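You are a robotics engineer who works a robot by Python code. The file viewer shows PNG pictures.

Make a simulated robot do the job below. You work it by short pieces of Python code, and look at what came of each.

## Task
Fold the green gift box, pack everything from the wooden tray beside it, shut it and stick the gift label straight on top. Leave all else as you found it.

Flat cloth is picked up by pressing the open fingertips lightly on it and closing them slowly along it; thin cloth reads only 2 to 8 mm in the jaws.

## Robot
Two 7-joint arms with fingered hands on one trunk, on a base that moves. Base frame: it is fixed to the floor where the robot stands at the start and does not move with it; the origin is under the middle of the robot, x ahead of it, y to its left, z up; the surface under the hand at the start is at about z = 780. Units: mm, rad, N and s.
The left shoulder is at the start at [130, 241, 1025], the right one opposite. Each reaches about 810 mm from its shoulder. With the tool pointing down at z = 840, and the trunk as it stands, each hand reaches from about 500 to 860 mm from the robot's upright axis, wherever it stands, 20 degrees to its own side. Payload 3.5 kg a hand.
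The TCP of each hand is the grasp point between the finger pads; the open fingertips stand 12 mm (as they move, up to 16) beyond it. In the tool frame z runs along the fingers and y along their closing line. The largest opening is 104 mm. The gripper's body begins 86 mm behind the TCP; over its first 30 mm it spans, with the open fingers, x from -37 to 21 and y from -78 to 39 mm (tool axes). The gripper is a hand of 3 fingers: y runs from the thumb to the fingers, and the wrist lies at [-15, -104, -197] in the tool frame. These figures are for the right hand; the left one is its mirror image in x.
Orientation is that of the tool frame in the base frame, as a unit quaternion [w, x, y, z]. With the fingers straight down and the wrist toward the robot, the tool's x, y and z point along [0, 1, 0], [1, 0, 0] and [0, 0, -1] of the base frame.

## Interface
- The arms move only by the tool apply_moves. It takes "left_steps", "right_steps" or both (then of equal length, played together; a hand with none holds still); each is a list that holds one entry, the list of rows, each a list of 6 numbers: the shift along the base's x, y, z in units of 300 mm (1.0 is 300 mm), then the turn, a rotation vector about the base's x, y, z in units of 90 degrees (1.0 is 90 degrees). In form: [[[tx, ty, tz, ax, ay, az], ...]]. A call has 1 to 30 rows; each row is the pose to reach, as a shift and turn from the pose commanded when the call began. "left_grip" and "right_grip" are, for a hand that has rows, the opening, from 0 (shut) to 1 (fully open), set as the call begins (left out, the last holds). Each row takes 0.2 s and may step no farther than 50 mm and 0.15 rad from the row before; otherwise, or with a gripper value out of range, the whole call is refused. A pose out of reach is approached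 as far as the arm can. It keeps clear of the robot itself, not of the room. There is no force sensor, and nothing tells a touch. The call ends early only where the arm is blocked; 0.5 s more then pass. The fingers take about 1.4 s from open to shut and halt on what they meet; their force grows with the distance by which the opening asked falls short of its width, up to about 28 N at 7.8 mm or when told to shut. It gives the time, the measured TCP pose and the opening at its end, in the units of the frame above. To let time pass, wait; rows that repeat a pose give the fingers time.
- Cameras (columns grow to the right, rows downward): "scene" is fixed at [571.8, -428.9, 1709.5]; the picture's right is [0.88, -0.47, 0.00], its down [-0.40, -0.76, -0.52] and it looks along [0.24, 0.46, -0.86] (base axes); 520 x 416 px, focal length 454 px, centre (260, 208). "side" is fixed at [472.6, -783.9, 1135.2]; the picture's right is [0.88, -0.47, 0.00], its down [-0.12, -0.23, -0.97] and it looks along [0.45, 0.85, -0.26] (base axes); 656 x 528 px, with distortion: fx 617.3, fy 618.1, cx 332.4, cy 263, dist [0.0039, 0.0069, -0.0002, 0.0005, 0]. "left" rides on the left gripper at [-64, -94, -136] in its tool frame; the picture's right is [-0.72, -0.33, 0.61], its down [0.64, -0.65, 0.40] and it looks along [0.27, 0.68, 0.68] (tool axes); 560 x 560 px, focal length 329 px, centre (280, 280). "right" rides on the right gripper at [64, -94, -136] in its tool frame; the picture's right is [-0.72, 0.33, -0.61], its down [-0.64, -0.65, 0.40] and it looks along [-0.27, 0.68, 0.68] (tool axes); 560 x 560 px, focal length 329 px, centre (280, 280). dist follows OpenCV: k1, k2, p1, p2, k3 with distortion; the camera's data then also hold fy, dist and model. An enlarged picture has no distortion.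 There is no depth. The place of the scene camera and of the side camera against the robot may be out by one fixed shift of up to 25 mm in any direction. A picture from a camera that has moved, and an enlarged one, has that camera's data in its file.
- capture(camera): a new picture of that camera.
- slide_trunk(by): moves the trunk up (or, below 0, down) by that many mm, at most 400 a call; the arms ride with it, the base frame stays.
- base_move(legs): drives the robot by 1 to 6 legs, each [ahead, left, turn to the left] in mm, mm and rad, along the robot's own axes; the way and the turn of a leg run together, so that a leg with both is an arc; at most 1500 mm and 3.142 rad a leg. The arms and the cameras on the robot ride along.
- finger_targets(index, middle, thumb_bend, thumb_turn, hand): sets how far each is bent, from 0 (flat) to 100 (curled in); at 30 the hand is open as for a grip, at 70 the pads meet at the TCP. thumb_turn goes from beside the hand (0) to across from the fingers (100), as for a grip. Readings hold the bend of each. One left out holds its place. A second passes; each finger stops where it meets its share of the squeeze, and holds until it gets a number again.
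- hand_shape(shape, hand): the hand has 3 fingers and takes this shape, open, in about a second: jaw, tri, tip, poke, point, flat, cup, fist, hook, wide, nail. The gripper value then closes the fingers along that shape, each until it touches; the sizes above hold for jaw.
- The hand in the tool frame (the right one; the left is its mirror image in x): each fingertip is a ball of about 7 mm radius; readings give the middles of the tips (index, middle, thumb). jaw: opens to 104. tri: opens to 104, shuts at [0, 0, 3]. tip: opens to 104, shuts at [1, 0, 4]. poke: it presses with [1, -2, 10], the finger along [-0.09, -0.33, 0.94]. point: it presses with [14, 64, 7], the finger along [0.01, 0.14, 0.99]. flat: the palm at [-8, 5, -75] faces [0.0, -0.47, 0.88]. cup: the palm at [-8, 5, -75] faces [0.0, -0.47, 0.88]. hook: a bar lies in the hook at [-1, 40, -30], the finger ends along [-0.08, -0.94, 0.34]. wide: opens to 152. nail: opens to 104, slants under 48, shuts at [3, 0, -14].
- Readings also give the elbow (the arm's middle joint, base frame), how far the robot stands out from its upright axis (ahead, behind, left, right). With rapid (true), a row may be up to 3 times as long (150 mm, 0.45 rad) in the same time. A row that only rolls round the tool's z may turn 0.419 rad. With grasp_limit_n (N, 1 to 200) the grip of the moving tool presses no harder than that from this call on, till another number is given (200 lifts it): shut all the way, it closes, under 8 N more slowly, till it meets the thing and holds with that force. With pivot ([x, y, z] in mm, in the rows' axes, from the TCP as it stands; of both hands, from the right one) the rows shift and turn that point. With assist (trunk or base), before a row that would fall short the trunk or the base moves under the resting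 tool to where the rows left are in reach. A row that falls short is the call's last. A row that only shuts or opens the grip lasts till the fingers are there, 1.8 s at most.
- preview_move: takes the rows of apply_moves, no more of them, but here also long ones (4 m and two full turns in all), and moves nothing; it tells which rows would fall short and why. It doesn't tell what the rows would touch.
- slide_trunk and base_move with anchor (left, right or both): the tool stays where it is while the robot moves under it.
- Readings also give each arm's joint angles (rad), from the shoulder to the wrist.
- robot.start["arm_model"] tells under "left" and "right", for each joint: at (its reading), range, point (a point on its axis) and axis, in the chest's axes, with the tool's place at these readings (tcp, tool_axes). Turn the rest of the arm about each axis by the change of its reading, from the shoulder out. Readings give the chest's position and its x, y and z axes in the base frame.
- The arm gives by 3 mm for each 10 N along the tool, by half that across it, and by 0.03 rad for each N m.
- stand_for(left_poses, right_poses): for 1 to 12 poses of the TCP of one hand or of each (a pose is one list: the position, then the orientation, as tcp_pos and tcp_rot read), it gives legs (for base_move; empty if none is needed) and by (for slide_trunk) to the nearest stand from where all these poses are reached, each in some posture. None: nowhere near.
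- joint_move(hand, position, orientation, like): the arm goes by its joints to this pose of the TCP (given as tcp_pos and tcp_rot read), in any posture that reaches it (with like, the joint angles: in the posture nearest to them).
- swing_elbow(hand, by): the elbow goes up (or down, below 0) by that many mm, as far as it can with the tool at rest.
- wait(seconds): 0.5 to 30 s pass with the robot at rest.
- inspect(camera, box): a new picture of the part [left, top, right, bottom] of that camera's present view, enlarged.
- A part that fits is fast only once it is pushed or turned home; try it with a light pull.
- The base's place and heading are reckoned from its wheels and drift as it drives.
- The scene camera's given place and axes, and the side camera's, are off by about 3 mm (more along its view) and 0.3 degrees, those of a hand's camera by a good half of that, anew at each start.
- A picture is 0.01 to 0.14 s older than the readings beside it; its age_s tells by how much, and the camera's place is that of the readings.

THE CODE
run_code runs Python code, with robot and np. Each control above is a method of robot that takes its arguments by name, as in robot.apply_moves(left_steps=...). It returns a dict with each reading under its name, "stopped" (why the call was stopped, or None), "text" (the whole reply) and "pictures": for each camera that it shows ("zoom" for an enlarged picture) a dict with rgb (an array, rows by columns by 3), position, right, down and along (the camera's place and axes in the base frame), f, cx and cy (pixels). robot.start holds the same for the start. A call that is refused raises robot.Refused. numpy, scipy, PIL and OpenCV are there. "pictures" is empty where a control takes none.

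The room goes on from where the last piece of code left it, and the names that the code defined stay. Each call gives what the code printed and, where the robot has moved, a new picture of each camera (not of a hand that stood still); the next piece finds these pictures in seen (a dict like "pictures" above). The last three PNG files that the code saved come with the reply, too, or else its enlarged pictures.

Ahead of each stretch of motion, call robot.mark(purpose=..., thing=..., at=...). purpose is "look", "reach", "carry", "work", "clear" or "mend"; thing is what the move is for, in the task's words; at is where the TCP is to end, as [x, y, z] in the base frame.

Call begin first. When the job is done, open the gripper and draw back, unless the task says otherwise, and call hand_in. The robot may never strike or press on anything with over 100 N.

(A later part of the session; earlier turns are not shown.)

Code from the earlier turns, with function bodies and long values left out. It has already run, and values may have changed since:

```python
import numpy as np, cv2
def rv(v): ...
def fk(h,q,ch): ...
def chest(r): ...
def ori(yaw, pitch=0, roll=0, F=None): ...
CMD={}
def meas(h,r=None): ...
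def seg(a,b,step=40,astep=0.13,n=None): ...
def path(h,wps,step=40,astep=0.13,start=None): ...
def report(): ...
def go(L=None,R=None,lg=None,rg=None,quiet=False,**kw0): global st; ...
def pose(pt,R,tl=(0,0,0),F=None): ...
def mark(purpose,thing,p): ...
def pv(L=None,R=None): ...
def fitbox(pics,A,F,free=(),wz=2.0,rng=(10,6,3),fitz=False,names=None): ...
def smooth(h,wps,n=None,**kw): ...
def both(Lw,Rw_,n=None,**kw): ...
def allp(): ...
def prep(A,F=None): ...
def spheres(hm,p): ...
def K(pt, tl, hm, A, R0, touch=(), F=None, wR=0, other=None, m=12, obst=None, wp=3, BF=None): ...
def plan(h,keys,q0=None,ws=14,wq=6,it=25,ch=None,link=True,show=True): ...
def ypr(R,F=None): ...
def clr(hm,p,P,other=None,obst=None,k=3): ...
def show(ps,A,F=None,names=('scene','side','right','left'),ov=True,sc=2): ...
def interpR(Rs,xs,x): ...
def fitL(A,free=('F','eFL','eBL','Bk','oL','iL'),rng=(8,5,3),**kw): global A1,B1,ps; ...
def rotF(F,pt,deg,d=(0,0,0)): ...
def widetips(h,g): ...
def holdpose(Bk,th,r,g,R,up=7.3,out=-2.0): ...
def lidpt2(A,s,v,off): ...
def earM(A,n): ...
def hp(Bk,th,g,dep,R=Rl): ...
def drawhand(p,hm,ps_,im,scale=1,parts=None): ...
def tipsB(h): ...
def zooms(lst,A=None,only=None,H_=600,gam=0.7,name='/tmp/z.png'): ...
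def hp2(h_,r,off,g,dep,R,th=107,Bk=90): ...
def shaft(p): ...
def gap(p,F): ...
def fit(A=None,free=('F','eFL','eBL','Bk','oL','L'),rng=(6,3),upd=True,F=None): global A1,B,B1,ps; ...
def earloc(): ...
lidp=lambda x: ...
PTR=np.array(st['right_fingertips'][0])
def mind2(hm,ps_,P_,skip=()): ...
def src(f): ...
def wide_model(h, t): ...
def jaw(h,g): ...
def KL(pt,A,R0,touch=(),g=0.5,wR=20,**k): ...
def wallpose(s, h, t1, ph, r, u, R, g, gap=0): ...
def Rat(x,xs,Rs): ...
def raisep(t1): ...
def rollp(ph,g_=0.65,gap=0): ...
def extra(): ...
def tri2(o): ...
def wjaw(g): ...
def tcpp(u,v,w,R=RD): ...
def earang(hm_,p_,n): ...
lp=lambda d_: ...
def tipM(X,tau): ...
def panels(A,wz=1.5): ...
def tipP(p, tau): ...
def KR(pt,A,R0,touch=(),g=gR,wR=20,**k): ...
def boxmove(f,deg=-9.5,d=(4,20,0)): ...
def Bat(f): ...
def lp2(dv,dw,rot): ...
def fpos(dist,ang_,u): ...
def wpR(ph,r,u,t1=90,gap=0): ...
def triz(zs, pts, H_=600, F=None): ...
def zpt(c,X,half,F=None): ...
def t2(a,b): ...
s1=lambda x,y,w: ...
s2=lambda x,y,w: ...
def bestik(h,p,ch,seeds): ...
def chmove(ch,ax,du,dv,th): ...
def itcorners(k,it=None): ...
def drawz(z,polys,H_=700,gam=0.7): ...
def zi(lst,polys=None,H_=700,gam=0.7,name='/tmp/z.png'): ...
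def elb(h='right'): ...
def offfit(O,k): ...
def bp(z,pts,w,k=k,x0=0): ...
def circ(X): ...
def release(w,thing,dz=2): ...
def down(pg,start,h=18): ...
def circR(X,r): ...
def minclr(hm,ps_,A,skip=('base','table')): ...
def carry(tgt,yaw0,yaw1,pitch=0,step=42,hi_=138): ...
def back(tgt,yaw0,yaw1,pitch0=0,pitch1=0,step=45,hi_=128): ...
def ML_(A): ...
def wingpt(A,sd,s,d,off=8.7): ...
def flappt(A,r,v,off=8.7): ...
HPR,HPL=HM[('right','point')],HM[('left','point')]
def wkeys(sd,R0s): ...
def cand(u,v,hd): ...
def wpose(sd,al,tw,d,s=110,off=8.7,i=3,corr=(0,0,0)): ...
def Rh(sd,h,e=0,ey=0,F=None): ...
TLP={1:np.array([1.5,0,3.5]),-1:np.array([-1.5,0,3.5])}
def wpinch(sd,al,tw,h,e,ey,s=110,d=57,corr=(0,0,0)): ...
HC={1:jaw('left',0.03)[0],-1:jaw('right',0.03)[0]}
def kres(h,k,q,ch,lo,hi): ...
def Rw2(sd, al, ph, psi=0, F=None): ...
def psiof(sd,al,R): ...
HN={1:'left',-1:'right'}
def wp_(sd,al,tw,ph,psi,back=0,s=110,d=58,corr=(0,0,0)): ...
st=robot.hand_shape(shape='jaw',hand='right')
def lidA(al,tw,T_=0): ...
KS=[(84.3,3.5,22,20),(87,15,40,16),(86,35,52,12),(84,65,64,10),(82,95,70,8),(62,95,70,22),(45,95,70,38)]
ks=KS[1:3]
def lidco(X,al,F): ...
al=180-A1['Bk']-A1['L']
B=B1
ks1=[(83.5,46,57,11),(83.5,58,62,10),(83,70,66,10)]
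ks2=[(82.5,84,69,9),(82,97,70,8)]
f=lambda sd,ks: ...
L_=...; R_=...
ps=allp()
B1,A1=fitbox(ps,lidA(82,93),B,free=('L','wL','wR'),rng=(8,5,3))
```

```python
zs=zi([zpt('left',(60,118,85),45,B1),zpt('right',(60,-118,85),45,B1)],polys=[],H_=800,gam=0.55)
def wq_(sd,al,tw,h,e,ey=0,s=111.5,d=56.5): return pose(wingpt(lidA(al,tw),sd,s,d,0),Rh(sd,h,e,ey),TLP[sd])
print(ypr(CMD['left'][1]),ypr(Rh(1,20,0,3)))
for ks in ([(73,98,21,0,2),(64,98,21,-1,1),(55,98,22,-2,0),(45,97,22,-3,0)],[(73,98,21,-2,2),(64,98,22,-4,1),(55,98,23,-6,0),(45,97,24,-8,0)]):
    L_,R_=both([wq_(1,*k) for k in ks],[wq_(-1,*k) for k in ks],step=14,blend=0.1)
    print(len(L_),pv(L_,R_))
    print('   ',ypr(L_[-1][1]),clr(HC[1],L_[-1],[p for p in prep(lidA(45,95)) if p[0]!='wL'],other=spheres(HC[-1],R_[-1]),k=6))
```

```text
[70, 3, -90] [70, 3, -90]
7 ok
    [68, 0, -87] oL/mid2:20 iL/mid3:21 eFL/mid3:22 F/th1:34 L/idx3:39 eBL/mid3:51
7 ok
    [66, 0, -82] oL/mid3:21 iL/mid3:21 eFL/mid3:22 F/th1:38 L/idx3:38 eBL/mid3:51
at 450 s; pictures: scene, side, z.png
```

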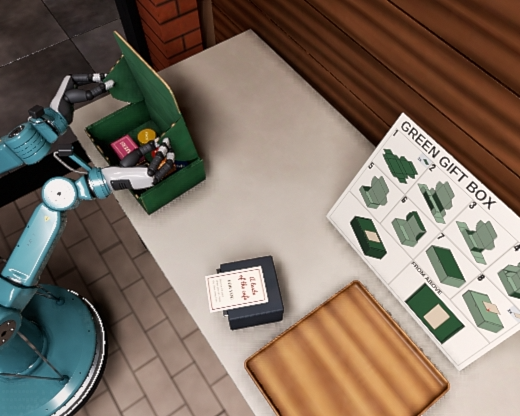

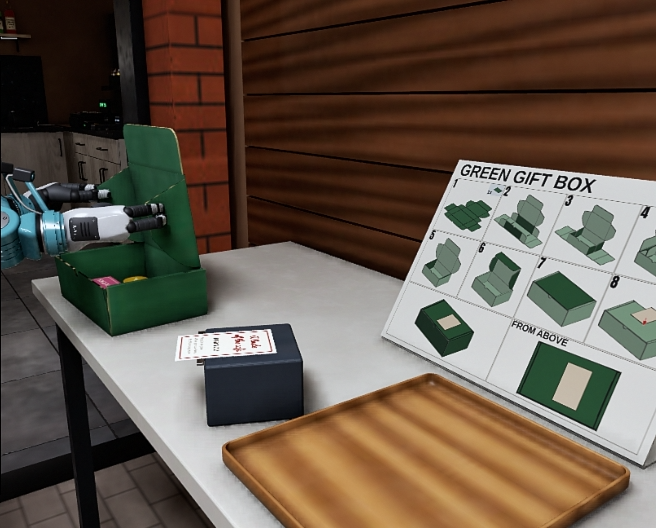

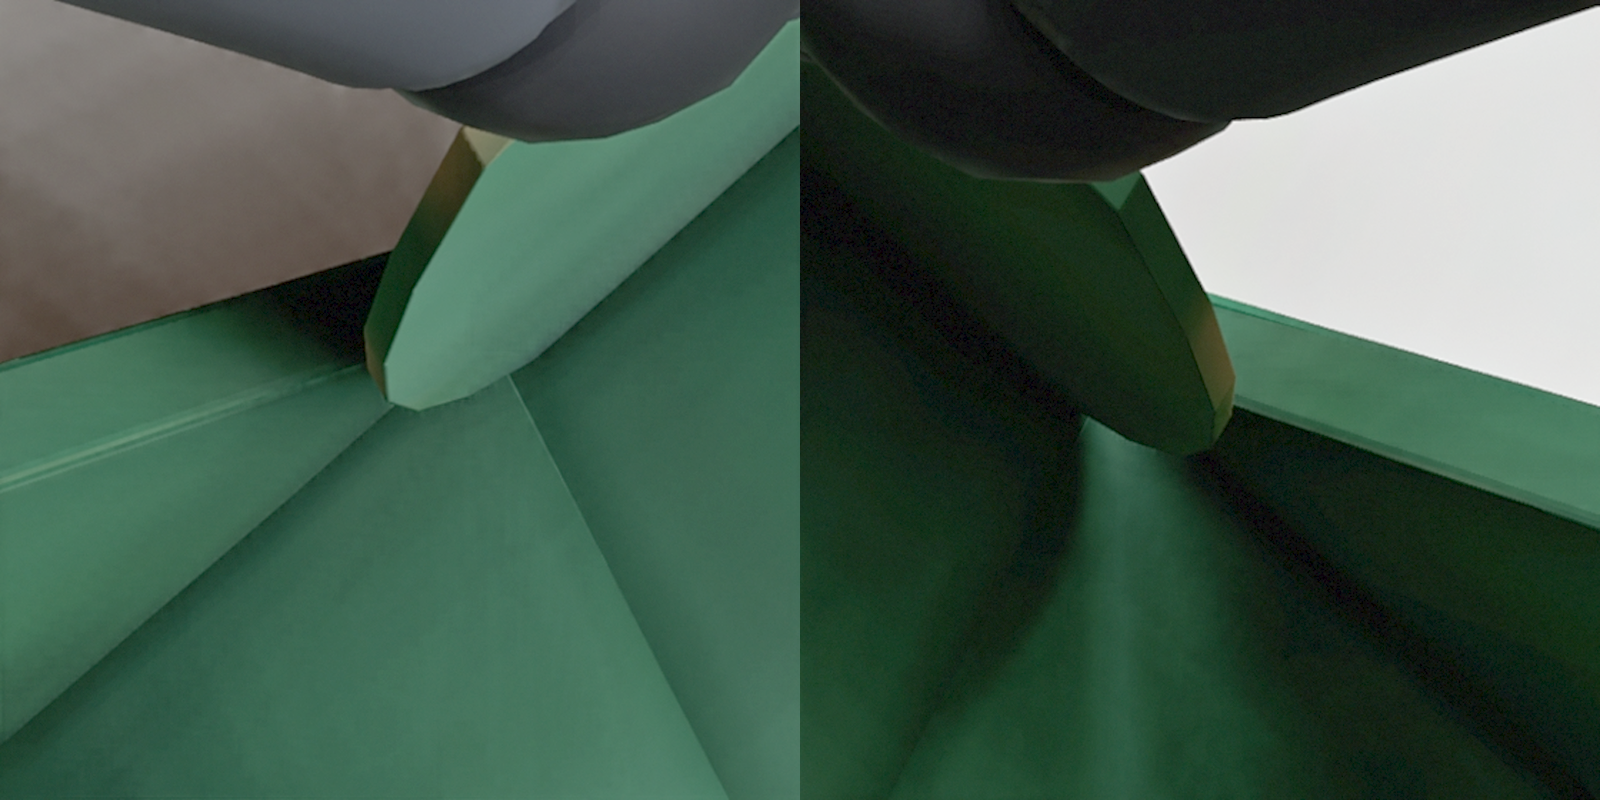

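```python
ks=[(73,98.5,21,-1,2),(63,98.5,21,-2,1),(53,98,22,-4,0),(43,97,22,-5,0)]
L_,R_=both([wq_(1,*k) for k in ks],[wq_(-1,*k) for k in ks],step=12,blend=0.1)
print(len(L_),pv(L_,R_))
mark('work','lid of the gift box',R_[-1])
go(L_,R_,lg=0,rg=0,grasp_limit_n=11)
ps=allp();B1,A1=fitbox(ps,lidA(44,93),B1,free=('L','wL','wR'),rng=(8,5,3));show(ps,A1,B1)
```

```text
9 ok
["left joints allow a turn about the tool's z of: [6.109, -0.349]", "right joints allow a turn about the tool's z of: [0.349, -5.934]"]
l tcp [-40.9 113.4 122.4] meas-cmd [-0.5  2.   4.1] rot [-0.3 -0.7  0.5] open 0.3 q [0.11, 0.04, -0.61, 1.91, -1.32, -0.98, 2.73]
   tips [[-33.0, 117.1, 129.6], [-35.5, 119.5, 111.9], [-40.5, 105.2, 122.5]] [69.0, 70.0, 70.0, 100.0]
r tcp [ -41.7 -117.1  122.1] meas-cmd [-1.3 -5.8  3.8] rot [ 0.2 -0.7 -1.3] open 0.0 q [0.09, 0.03, -0.52, 1.92, -1.23, -0.81, 2.66]
   tips [[-36.8, -119.4, 127.4], [-37.0, -119.9, 110.7], [-42.0, -106.7, 121.9]] [70.0, 71.0, 68.0, 100.0]
n [73, 107, 420, 459] med 0.94 in T [-97.1  42.7  -0. ] 3.61 {'L': np.float64(44.4), 'wL': np.float64(95.0), 'wR': np.float64(95.3)}
at 452 s; pictures: scene, right, left, side, fixed.png, hands.png
```

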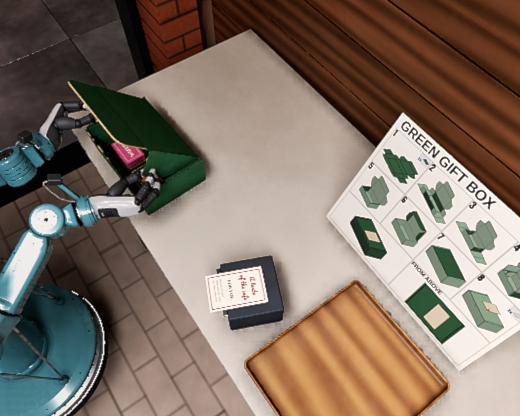

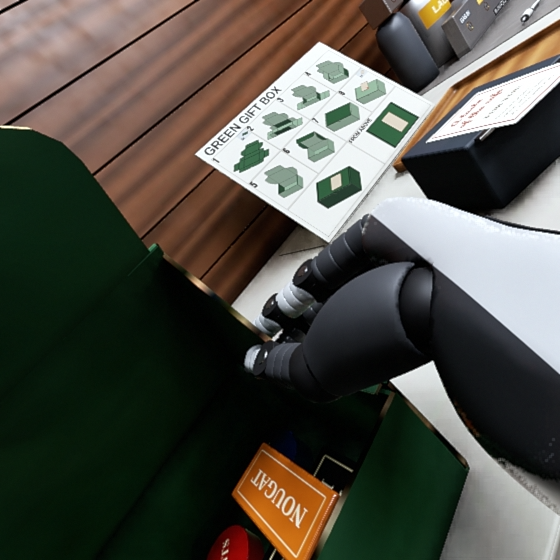

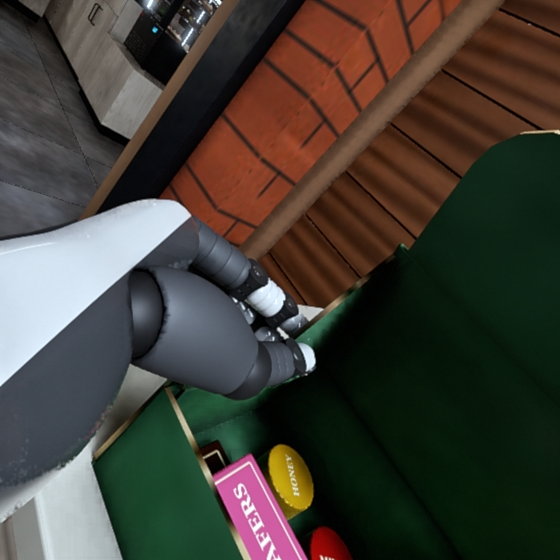

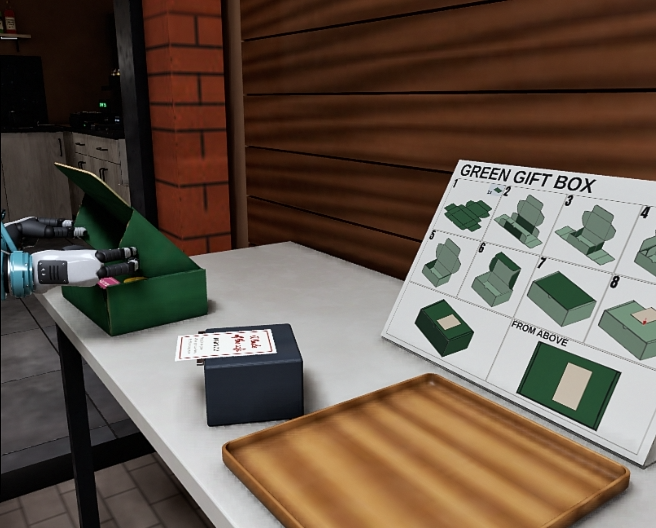

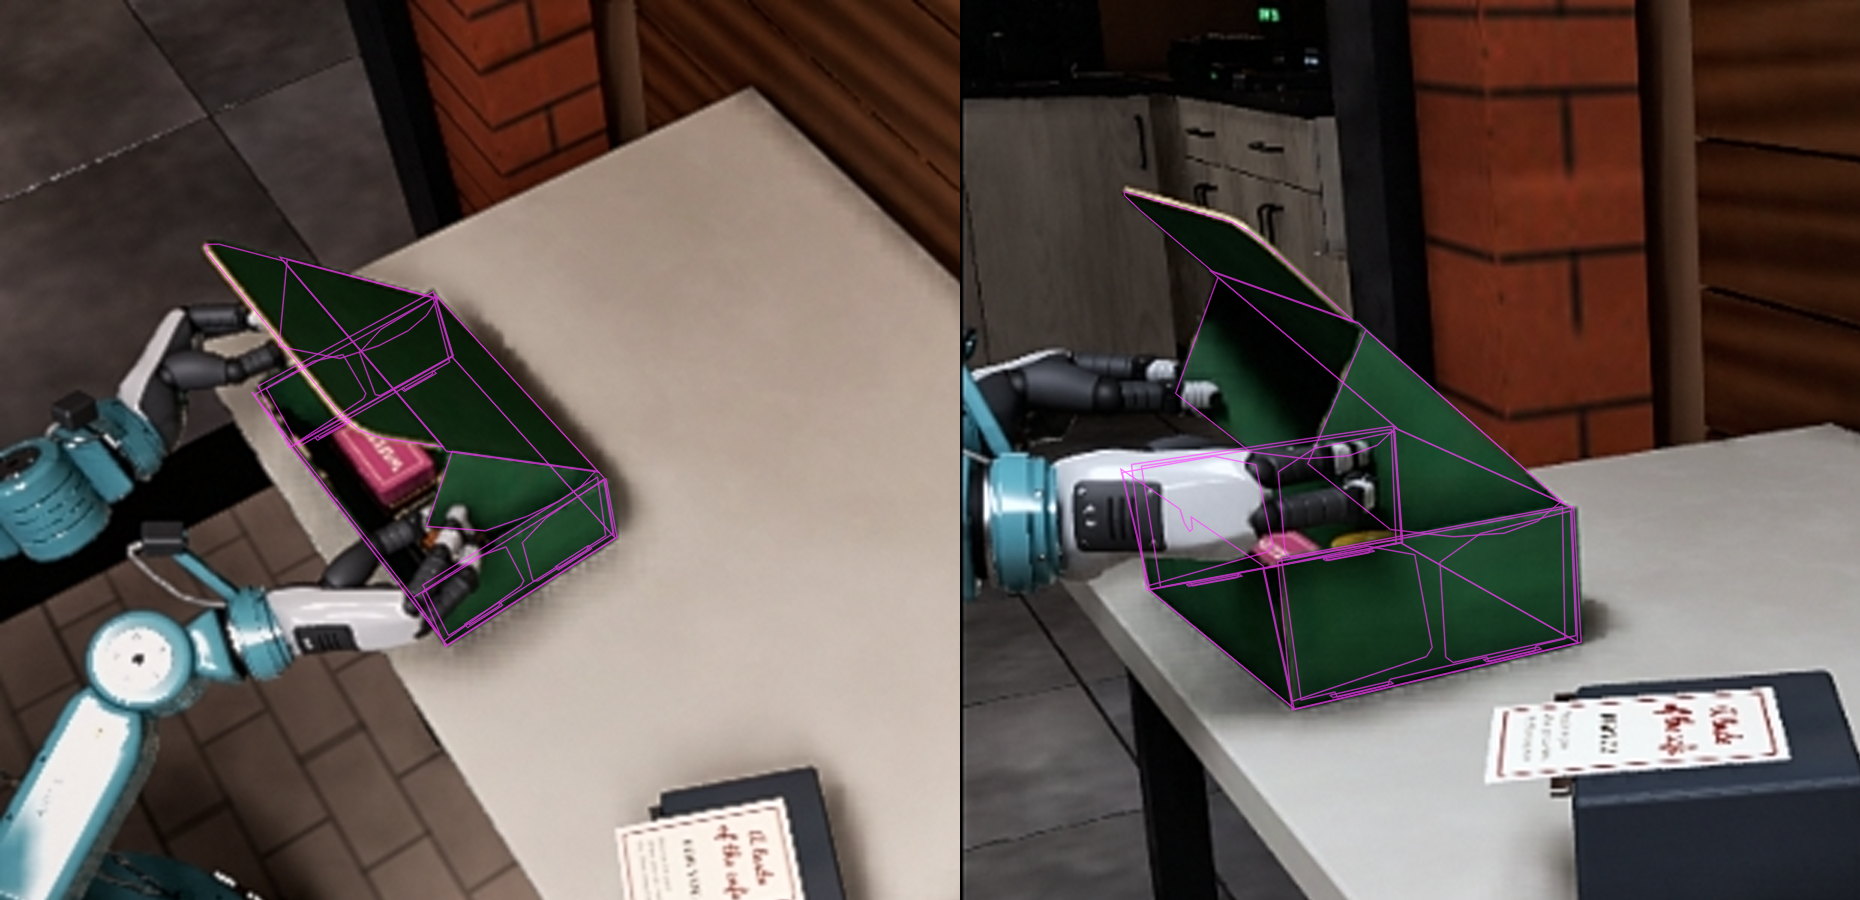

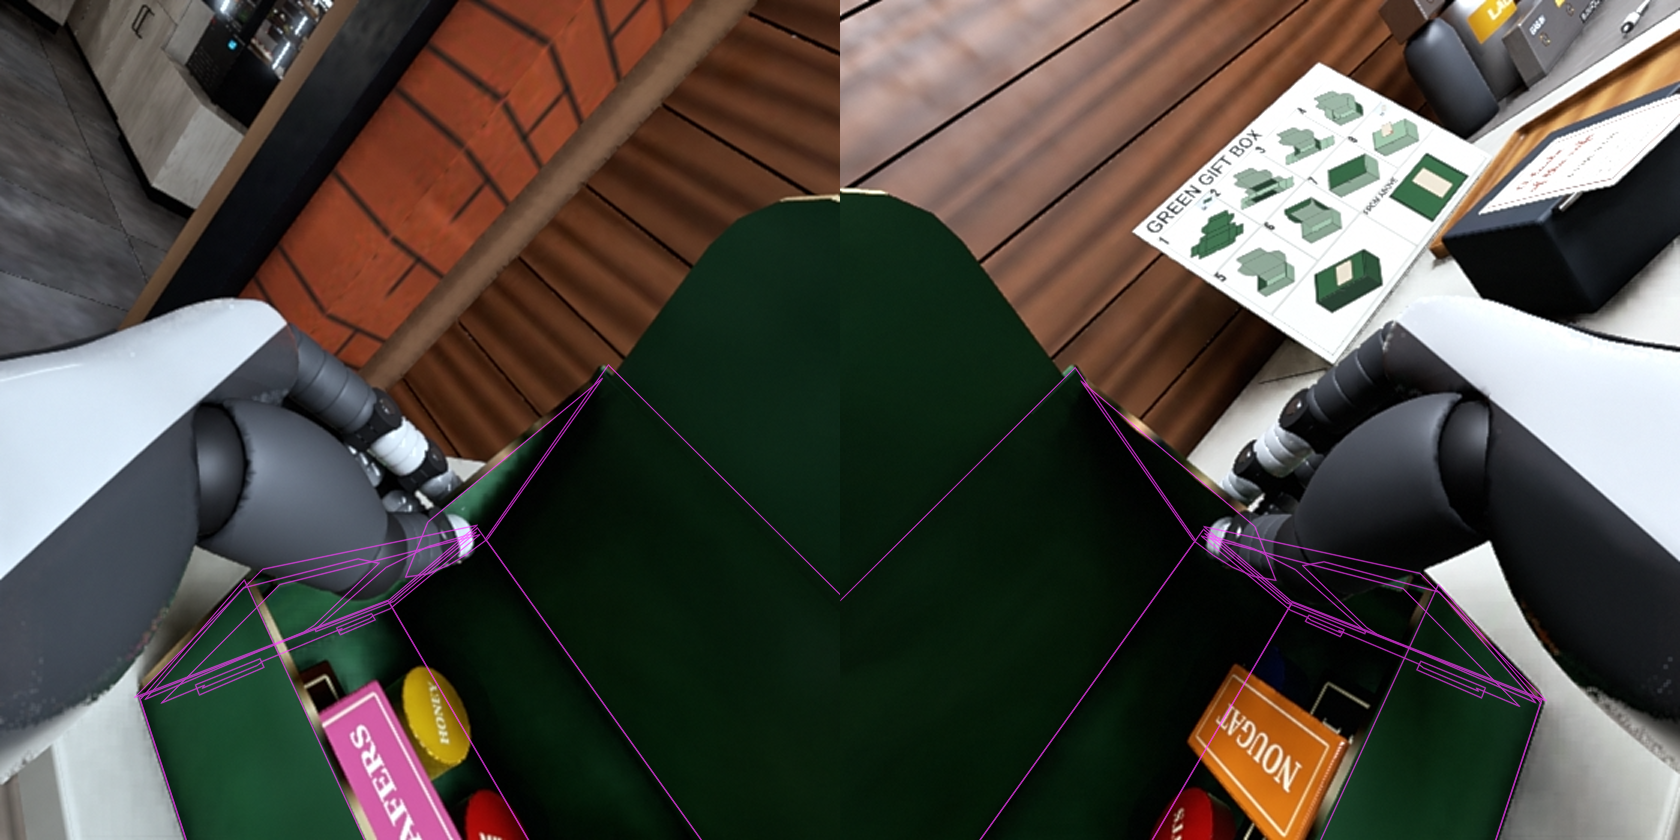

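```python
Bw=B;B=B1;print(A1['L'],A1['Bk'])
LP=meas('left');oth=spheres(HC[1],LP)
def armsph(h,q=None):
    ps_=fk(h,np.array(st[h+'_joint angles']) if q is None else q,chest(st))[2];return np.array([ps_[3]+(ps_[5]-ps_[3])*f for f in(0,.2,.4,.6,.8)]),np.array([66,50,50,50,50.])
def cat(a,b): return np.r_[a[0],b[0]],np.r_[a[1],b[1]]
oth=cat(oth,armsph('left'))
FK=[(45.5,0,61),(44.5,30,58),(44,62,54),(40,85,51),(30,104,48),(21,104,48)]
for R0,q0 in ((ori(-15,0,50),[1.31,1.0,-1.25,1.62,1.99,-0.68,0.28]),(ori(-15,0,50),[0.9,0.6,-0.6,1.8,0.6,-0.6,1.6])):
    keys=[K(flappt(lidA(al,89,t),r,70),PTR,HPR,lidA(al,89,t),R0,touch=('T',),wR=4,other=oth if i<3 else None) for i,(al,t,r) in enumerate(FK)]
    out=plan('right',keys,q0=q0,link=False);print()
for t in (60,70,80,90): print(t,clr(HC[1],LP,[p for p in prep(lidA(44,89,t)) if p[0]=='T']))
```

```text
44.370788763174566 89.3
0 [-65.  70. 244.] ypr [-14, 0, 51] e0 [ 1.1  0.3 -1.1  2.3  0.3 -1.5  2. ] T/idx3:-0 L/idx3:52 other/mid2:56
1 [-85.  70. 216.] ypr [-14, -1, 51] e0 [ 1.   0.3 -1.1  2.3  0.2 -1.5  2. ] T/idx3:-0 other/mid2:28 L/idx3:49
2 [-86.  70. 183.] ypr [-14, -2, 50] e0 [ 0.9  0.4 -1.2  2.3  0.2 -1.4  2. ] T/idx3:-0 other/th1:17 L/idx3:45
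3 [-81.  70. 153.] ypr [-14, -2, 49] e0 [ 0.9  0.4 -1.2  2.2  0.1 -1.4  2. ] T/idx3:-0 L/idx2:39 wL/idx3:50
4 [-76.  70. 117.] ypr [-14, -3, 48] e0 [ 0.9  0.4 -1.3  2.2  0.1 -1.3  2. ] T/idx3:-0 L/idx1:28 F/idx3:30
5 [-80.  70.  92.] ypr [-14, -3, 48] e0 [ 0.8  0.4 -1.3  2.1  0.  -1.2  2. ] T/idx3:-0 F/idx3:6 L/idx1:23

0 [-65.  70. 244.] ypr [-14, 0, 52] e0 [ 0.9  0.2 -0.9  2.3  0.2 -1.6  1.8] T/idx3:-0 L/idx3:52 other/mid2:56
1 [-85.  70. 216.] ypr [-14, -1, 51] e0 [ 0.8  0.2 -1.   2.3  0.2 -1.5  1.8] T/idx3:-0 other/mid2:28 L/idx3:49
2 [-86.  70. 183.] ypr [-14, -2, 50] e0 [ 0.8  0.3 -1.   2.3  0.1 -1.5  1.8] T/idx3:-0 other/th1:17 L/idx3:45
3 [-81.  70. 153.] ypr [-14, -2, 49] e0 [ 0.7  0.3 -1.1  2.2  0.1 -1.4  1.8] T/idx3:-0 L/idx2:39 wL/idx3:50
4 [-76.  70. 117.] ypr [-14, -3, 49] e0 [ 0.7  0.3 -1.1  2.2  0.  -1.3  1.8] T/idx3:-0 L/idx1:28 F/idx3:30
5 [-80.  70.  92.] ypr [-14, -3, 48] e0 [ 0.6  0.3 -1.1  2.1 -0.  -1.2  1.8] T/idx3:-0 F/idx3:6 L/idx1:23

60 T/th1:26 table/palm:103 label/wrist:415
70 T/th1:16 table/palm:103 label/wrist:415
80 T/th1:8 table/palm:103 label/wrist:415
90 T/th2:3 table/palm:103 label/wrist:415
at 452 s; pictures: none, as the robot has not moved
```

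```python
LH=pose(wingpt(lidA(41.5,89),1,111.5,56.5,0)+np.array([0,0,0]),CMD['left'][1],TLP[1])
print(np.round(B.l(CMD['left'][0]),1),np.round(B.l(LH[0]),1))
RF=ori(-14,0,52)
c=CMD['right'];off=lambda p,d:(p[0]+B.R@np.array(d,float),p[1])
r1=off(c,(-2,-4,2));r2=off(c,(-38,-14,8))
Rm=seg(r2,(r2[0],RF),n=10)
r3=(B.w([-92,-165,165]),Rm[2][1]);r4=(B.w([-100,-175,235]),Rm[6][1])
R_=path('right',[r1],2.6)+smooth('right',[r2,r3,r4],start=r1,step=30)
L_=path('left',[LH],3)
A=lidA(46,88)
for i,p in enumerate(R_): print(i,np.round(B.l(p[0])),clr(jaw('right',0.28)[0],p,prep(A),other=oth))
print(pv(L_,R_),len(L_))
r5=pose(flappt(A,61,20,45),RF,PTR);r6=pose(flappt(A,61,70,14),RF,PTR)
nx=smooth('right',[r5,r6],start=r4,step=35)
for i,p in enumerate(nx): print(i,np.round(B.l(p[0])),clr(HPR,p,prep(A),other=oth))
print(pv(None,[R_[3],r2,r3,r4,r5,r6]+[pose(flappt(lidA(al,89,t),r,70),RF,PTR) for al,t,r in FK[:3]]))
```

```text
[-40.3 112.5 118.3] [-41.6 119.2 114.9]
0 [ -40. -112.  119.] wR/idx3:2 oR/mid3:17 iR/mid3:19
1 [ -41. -114.  120.] wR/idx3:4 oR/mid3:18 iR/mid3:20
2 [ -58. -119.  123.] wR/idx3:8 oR/mid3:22 iR/mid3:25
3 [ -79. -131.  133.] wR/th3:20 oR/mid3:36 iR/mid3:40
4 [ -86. -147.  148.] wR/th3:32 oR/th3:56 F/th3:56
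5 [ -91. -162.  164.] wR/th3:50 L/idx3:67 T/idx3:70
6 [ -94. -168.  184.] wR/idx3:65 T/idx3:66 L/idx3:66
7 [ -97. -171.  205.] T/th3:59 L/idx3:68 wR/idx3:72
8 [ -99. -174.  226.] T/idx3:57 L/idx3:75 wR/idx3:80
9 [-100. -175.  235.] T/idx3:58 L/idx3:80 wR/idx3:85
ok 3
0 [-100. -156.  237.] T/idx3:64 L/idx3:76 wR/idx3:81
1 [-100. -124.  241.] T/idx3:36 L/idx3:58 wR/idx3:63
2 [-100.  -91.  245.] T/mid1:21 L/idx3:56 wR/idx3:61
3 [-100.  -59.  249.] T/mid1:9 L/idx3:59 wR/idx3:75
4 [-100.  -27.  253.] T/mid1:10 L/idx3:61 wR/idx2:97
5 [-100.    5.  257.] T/mid1:13 L/idx3:64 wR/mid1:117
6 [-106.   36.  254.] T/mid1:13 L/idx3:62 other/mid2:103
7 [-117.   65.  243.] T/idx3:13 L/idx3:55 other/mid2:74
8 [-123.   77.  238.] T/idx3:5 L/idx3:53 other/mid2:62
ok
at 452 s; pictures: scene, side
```

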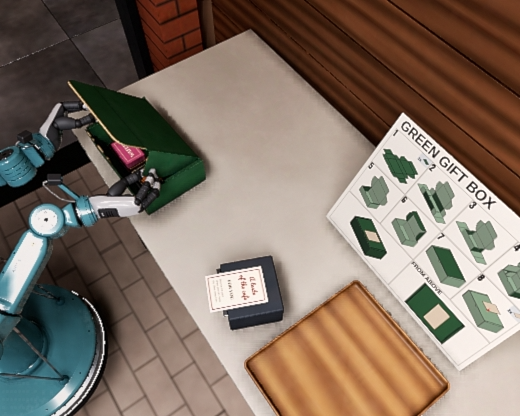

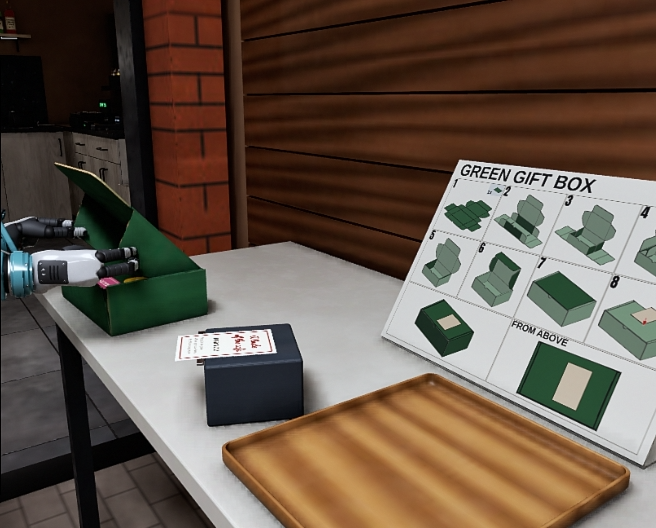

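```python
r4=(B.w([-98,-172,250]),Rm[7][1])
R_=path('right',[r1],2.6)+smooth('right',[r2,r3,r4],start=r1,step=30)
mark('reach','tuck flap of the gift box',r6)
go(L_,R_,lg=0,rg=0.32,grasp_limit_n=200)
st=robot.hand_shape(shape='point',hand='right');report()
ps=allp();B1,A1=fitbox(ps,lidA(46,88),B,free=('L','wL','wR'),rng=(8,5,3));show(ps,A1,B1)
```

```text
["left joints allow a turn about the tool's z of: [6.109, -0.349]", "right joints allow a turn about the tool's z of: [1.571, -6.283]"]
l tcp [-41.7 119.4 120.5] meas-cmd [-0.1  0.2  5.6] rot [-0.4 -1.   0.3] open 0.3 q [0.1, 0.05, -0.6, 1.91, -1.32, -0.97, 2.75]
   tips [[-36.3, 121.6, 126.0], [-37.7, 122.8, 109.2], [-41.3, 111.2, 120.6]] [70.0, 71.0, 70.0, 100.0]
r tcp [ -98.5 -174.3  251.3] meas-cmd [-0.5 -2.3  1.3] rot [ 0.1  0.2 -0.1] open 34.9 q [0.56, 1.15, -0.44, 2.44, 0.63, -0.88, 1.9]
   tips [[-74.4, -178.5, 255.9], [-77.2, -186.2, 240.7], [-120.2, -161.5, 248.6]] [57.0, 57.0, 57.0, 100.0]
l tcp [-41.7 119.3 120.3] meas-cmd [-0.1  0.1  5.4] rot [-0.4 -1.   0.3] open 0.3 q [0.1, 0.05, -0.6, 1.91, -1.31, -0.97, 2.75]
   tips [[-35.2, 121.1, 126.1], [-37.6, 122.8, 109.7], [-41.4, 111.1, 120.4]] [70.0, 71.0, 70.0, 100.0]
r tcp [ -98.2 -174.2  251.1] meas-cmd [-0.2 -2.2  1.1] rot [ 0.3 -0.1 -0.2] open 0.0 q [0.56, 1.15, -0.43, 2.44, 0.62, -0.88, 1.9]
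   tips [[-37.7, -195.1, 266.6], [-126.3, -215.6, 269.6], [-74.4, -199.3, 283.4]] [27.0, 96.0, 100.0, 65.0]
n [491, 147, 423, 467] med 1.17 in T [-96.6  37.3  -0. ] 2.93 {'L': np.float64(46.0), 'wL': np.float64(86.5), 'wR': np.float64(88.8)}
at 456 s; pictures: scene, right, left, side, fixed.png, hands.png
```

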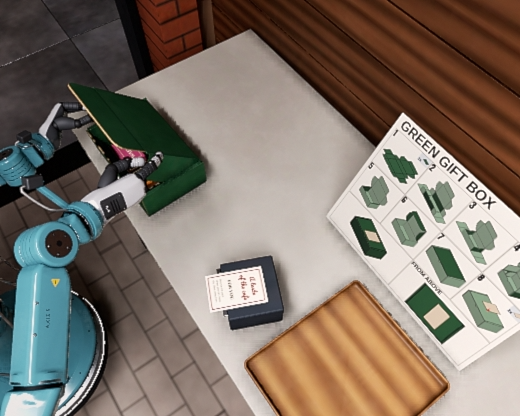

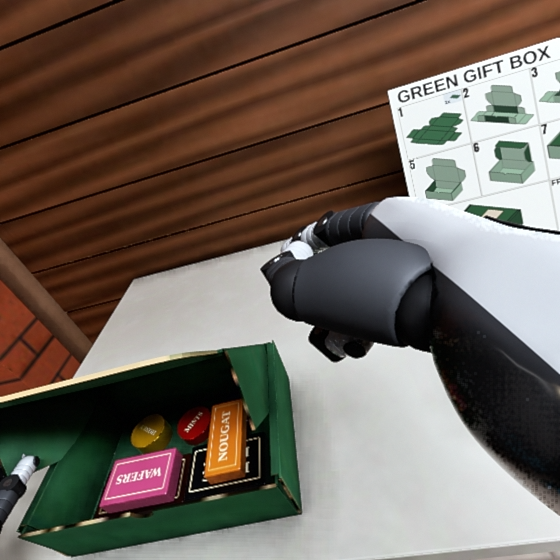

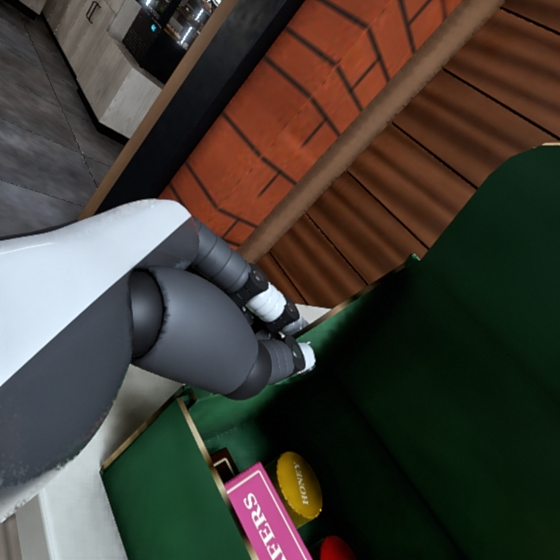

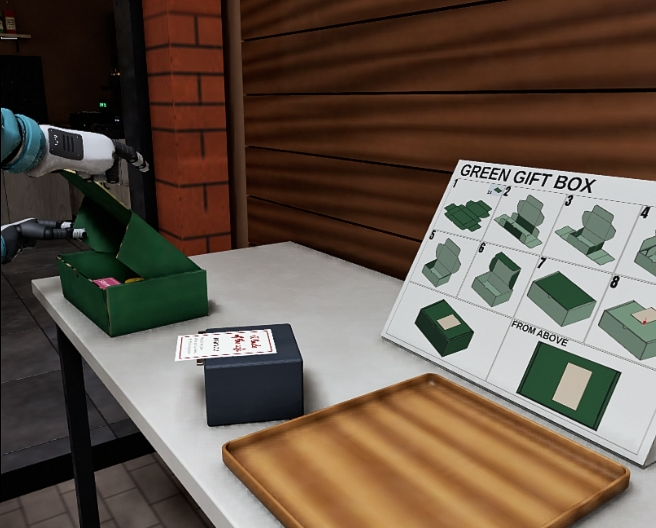

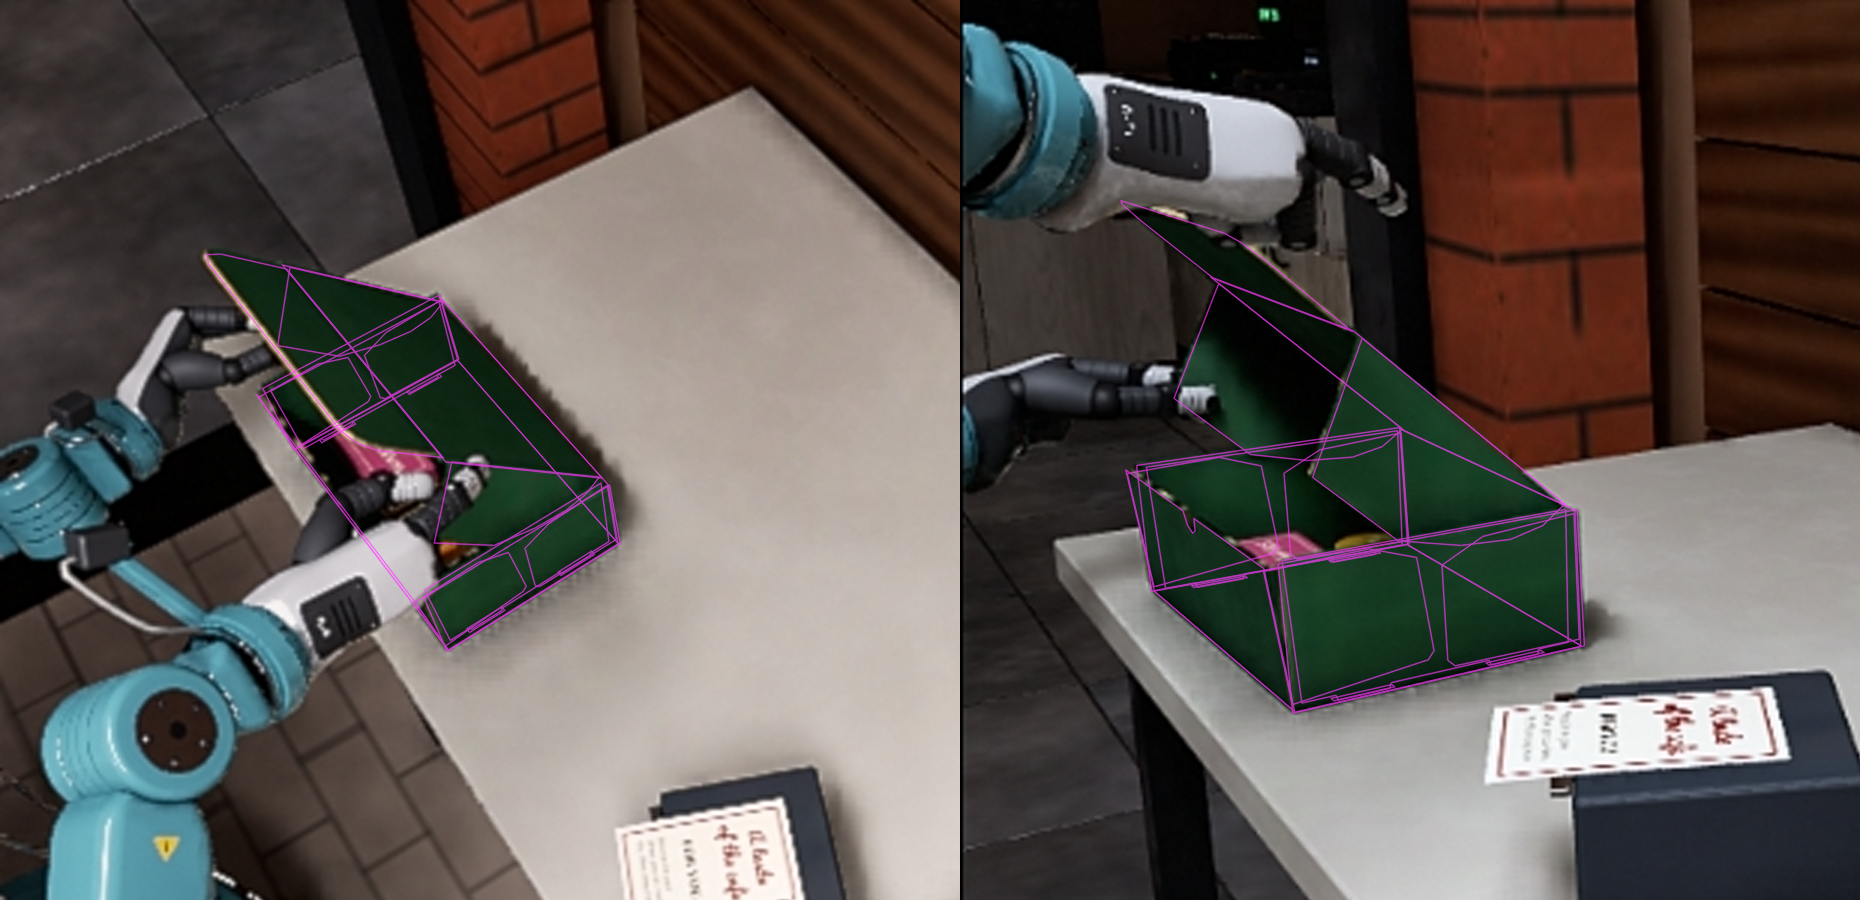

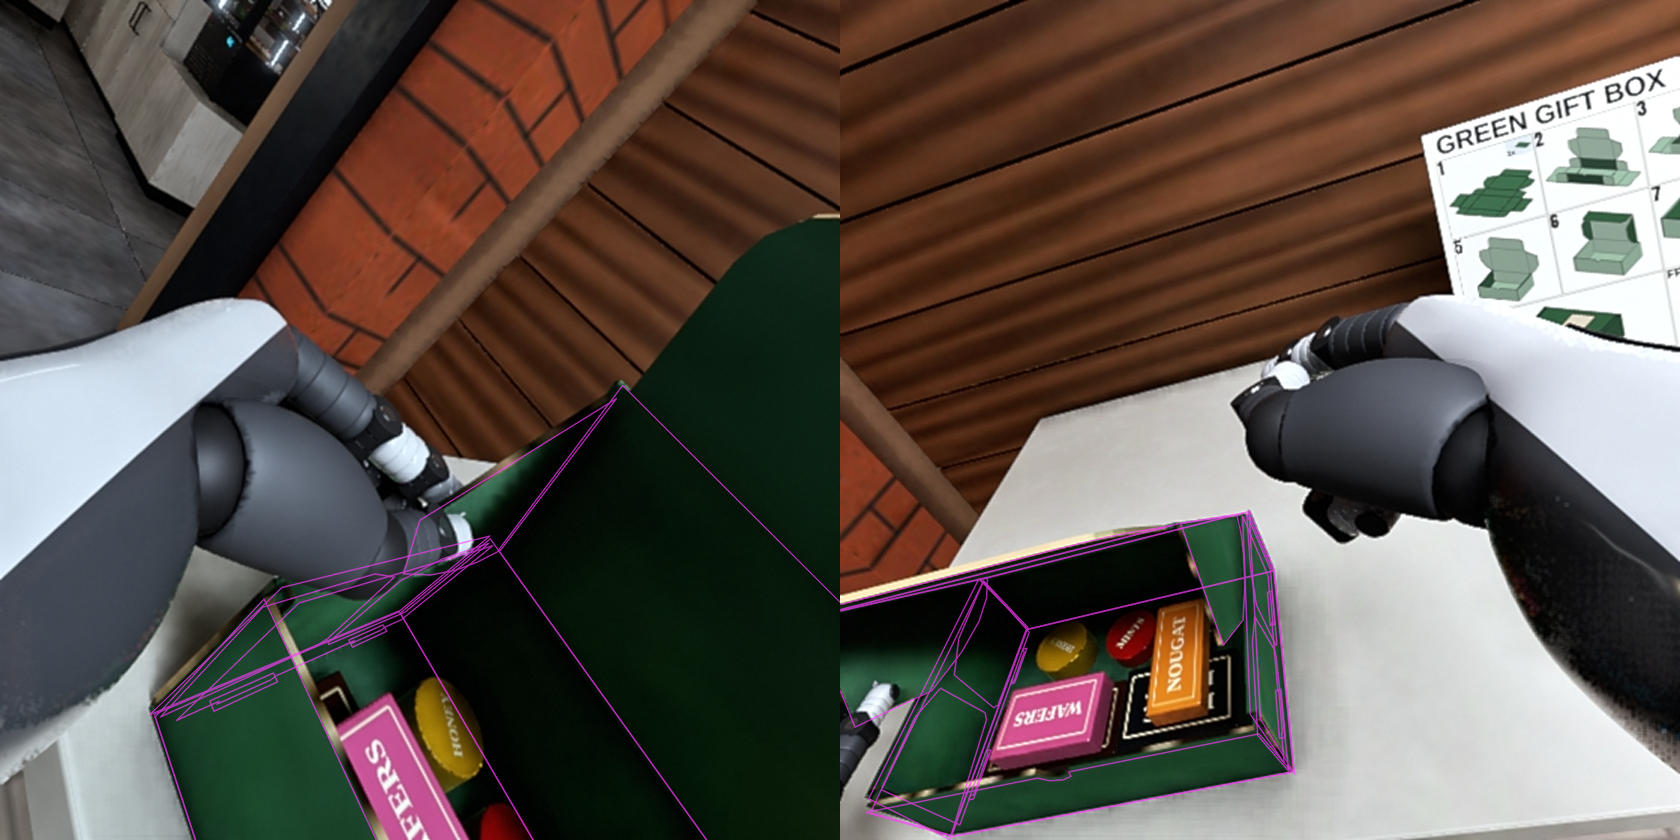

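```python
B=B1;al0=180-A1['Bk']-A1['L'];A=lidA(al0,88);oth=cat(spheres(HC[1],meas('left')),armsph('left'))
r5=pose(flappt(A,61,5,48),RF,PTR);r6=pose(flappt(A,62,74,17),RF,PTR)
nx=smooth('right',[(B.w([-100,-100,262]),RF),r5,r6],step=38)
arc=[pose(flappt(lidA(al,88,t),r,76),RF,PTR) for al,t,r in [(al0,0,62),(al0-.3,8,61),(al0-.6,16,60),(al0-1,24,59),(al0-1,33,58)]]
print([minclr(HPR,[p],A)[0] for p in nx]);print(pv(None,nx+arc),len(nx))
mark('reach','tuck flap of the gift box',arc[0]);ok=go(None,nx+arc[:1],quiet=True)
mark('work','tuck flap of the gift box',arc[-1])
if ok: go(None,arc[1:])
ps=allp();B1,A1=fitbox(ps,lidA(al0-2,88,24),B,free=('L','T'),rng=(10,6,3));show(ps,A1,B1)
```

```text
[59.6, 39.7, 21.9, 17.5, 16.5, 14.5, 14.9, 8.2]
ok 8
["right joints allow a turn about the tool's z of: [1.222, -6.283]"]
l tcp [-44.3 122.9 115.1] meas-cmd [-1.1 -1.3  0.2] rot [-0.1 -0.6  0.4] open 0.3 q [0.1, 0.05, -0.6, 1.91, -1.31, -0.97, 2.75]
   tips [[-38.5, 124.7, 120.6], [-40.3, 126.6, 104.5], [-44.9, 113.8, 114.6]] [70.0, 71.0, 70.0, 100.0]
r tcp [-149.1   79.7  202.4] meas-cmd [ 1.3 -2.4  3.4] rot [ 0.4 -1.  -0. ] open 0.0 q [0.93, 0.33, -1.13, 2.34, 0.15, -1.46, 1.96]
   tips [[-85.2, 74.4, 216.0], [-168.4, 31.3, 228.7], [-121.7, 62.4, 232.7]] [28.0, 100.0, 99.0, 87.0]
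n [168, 85, 460, 478] med 0.75 in T [-97.2  39.   -0. ] 2.58 {'L': np.float64(47.5), 'T': np.float64(22.9)}
at 461 s; pictures: scene, right, left, side, fixed.png, hands.png
```

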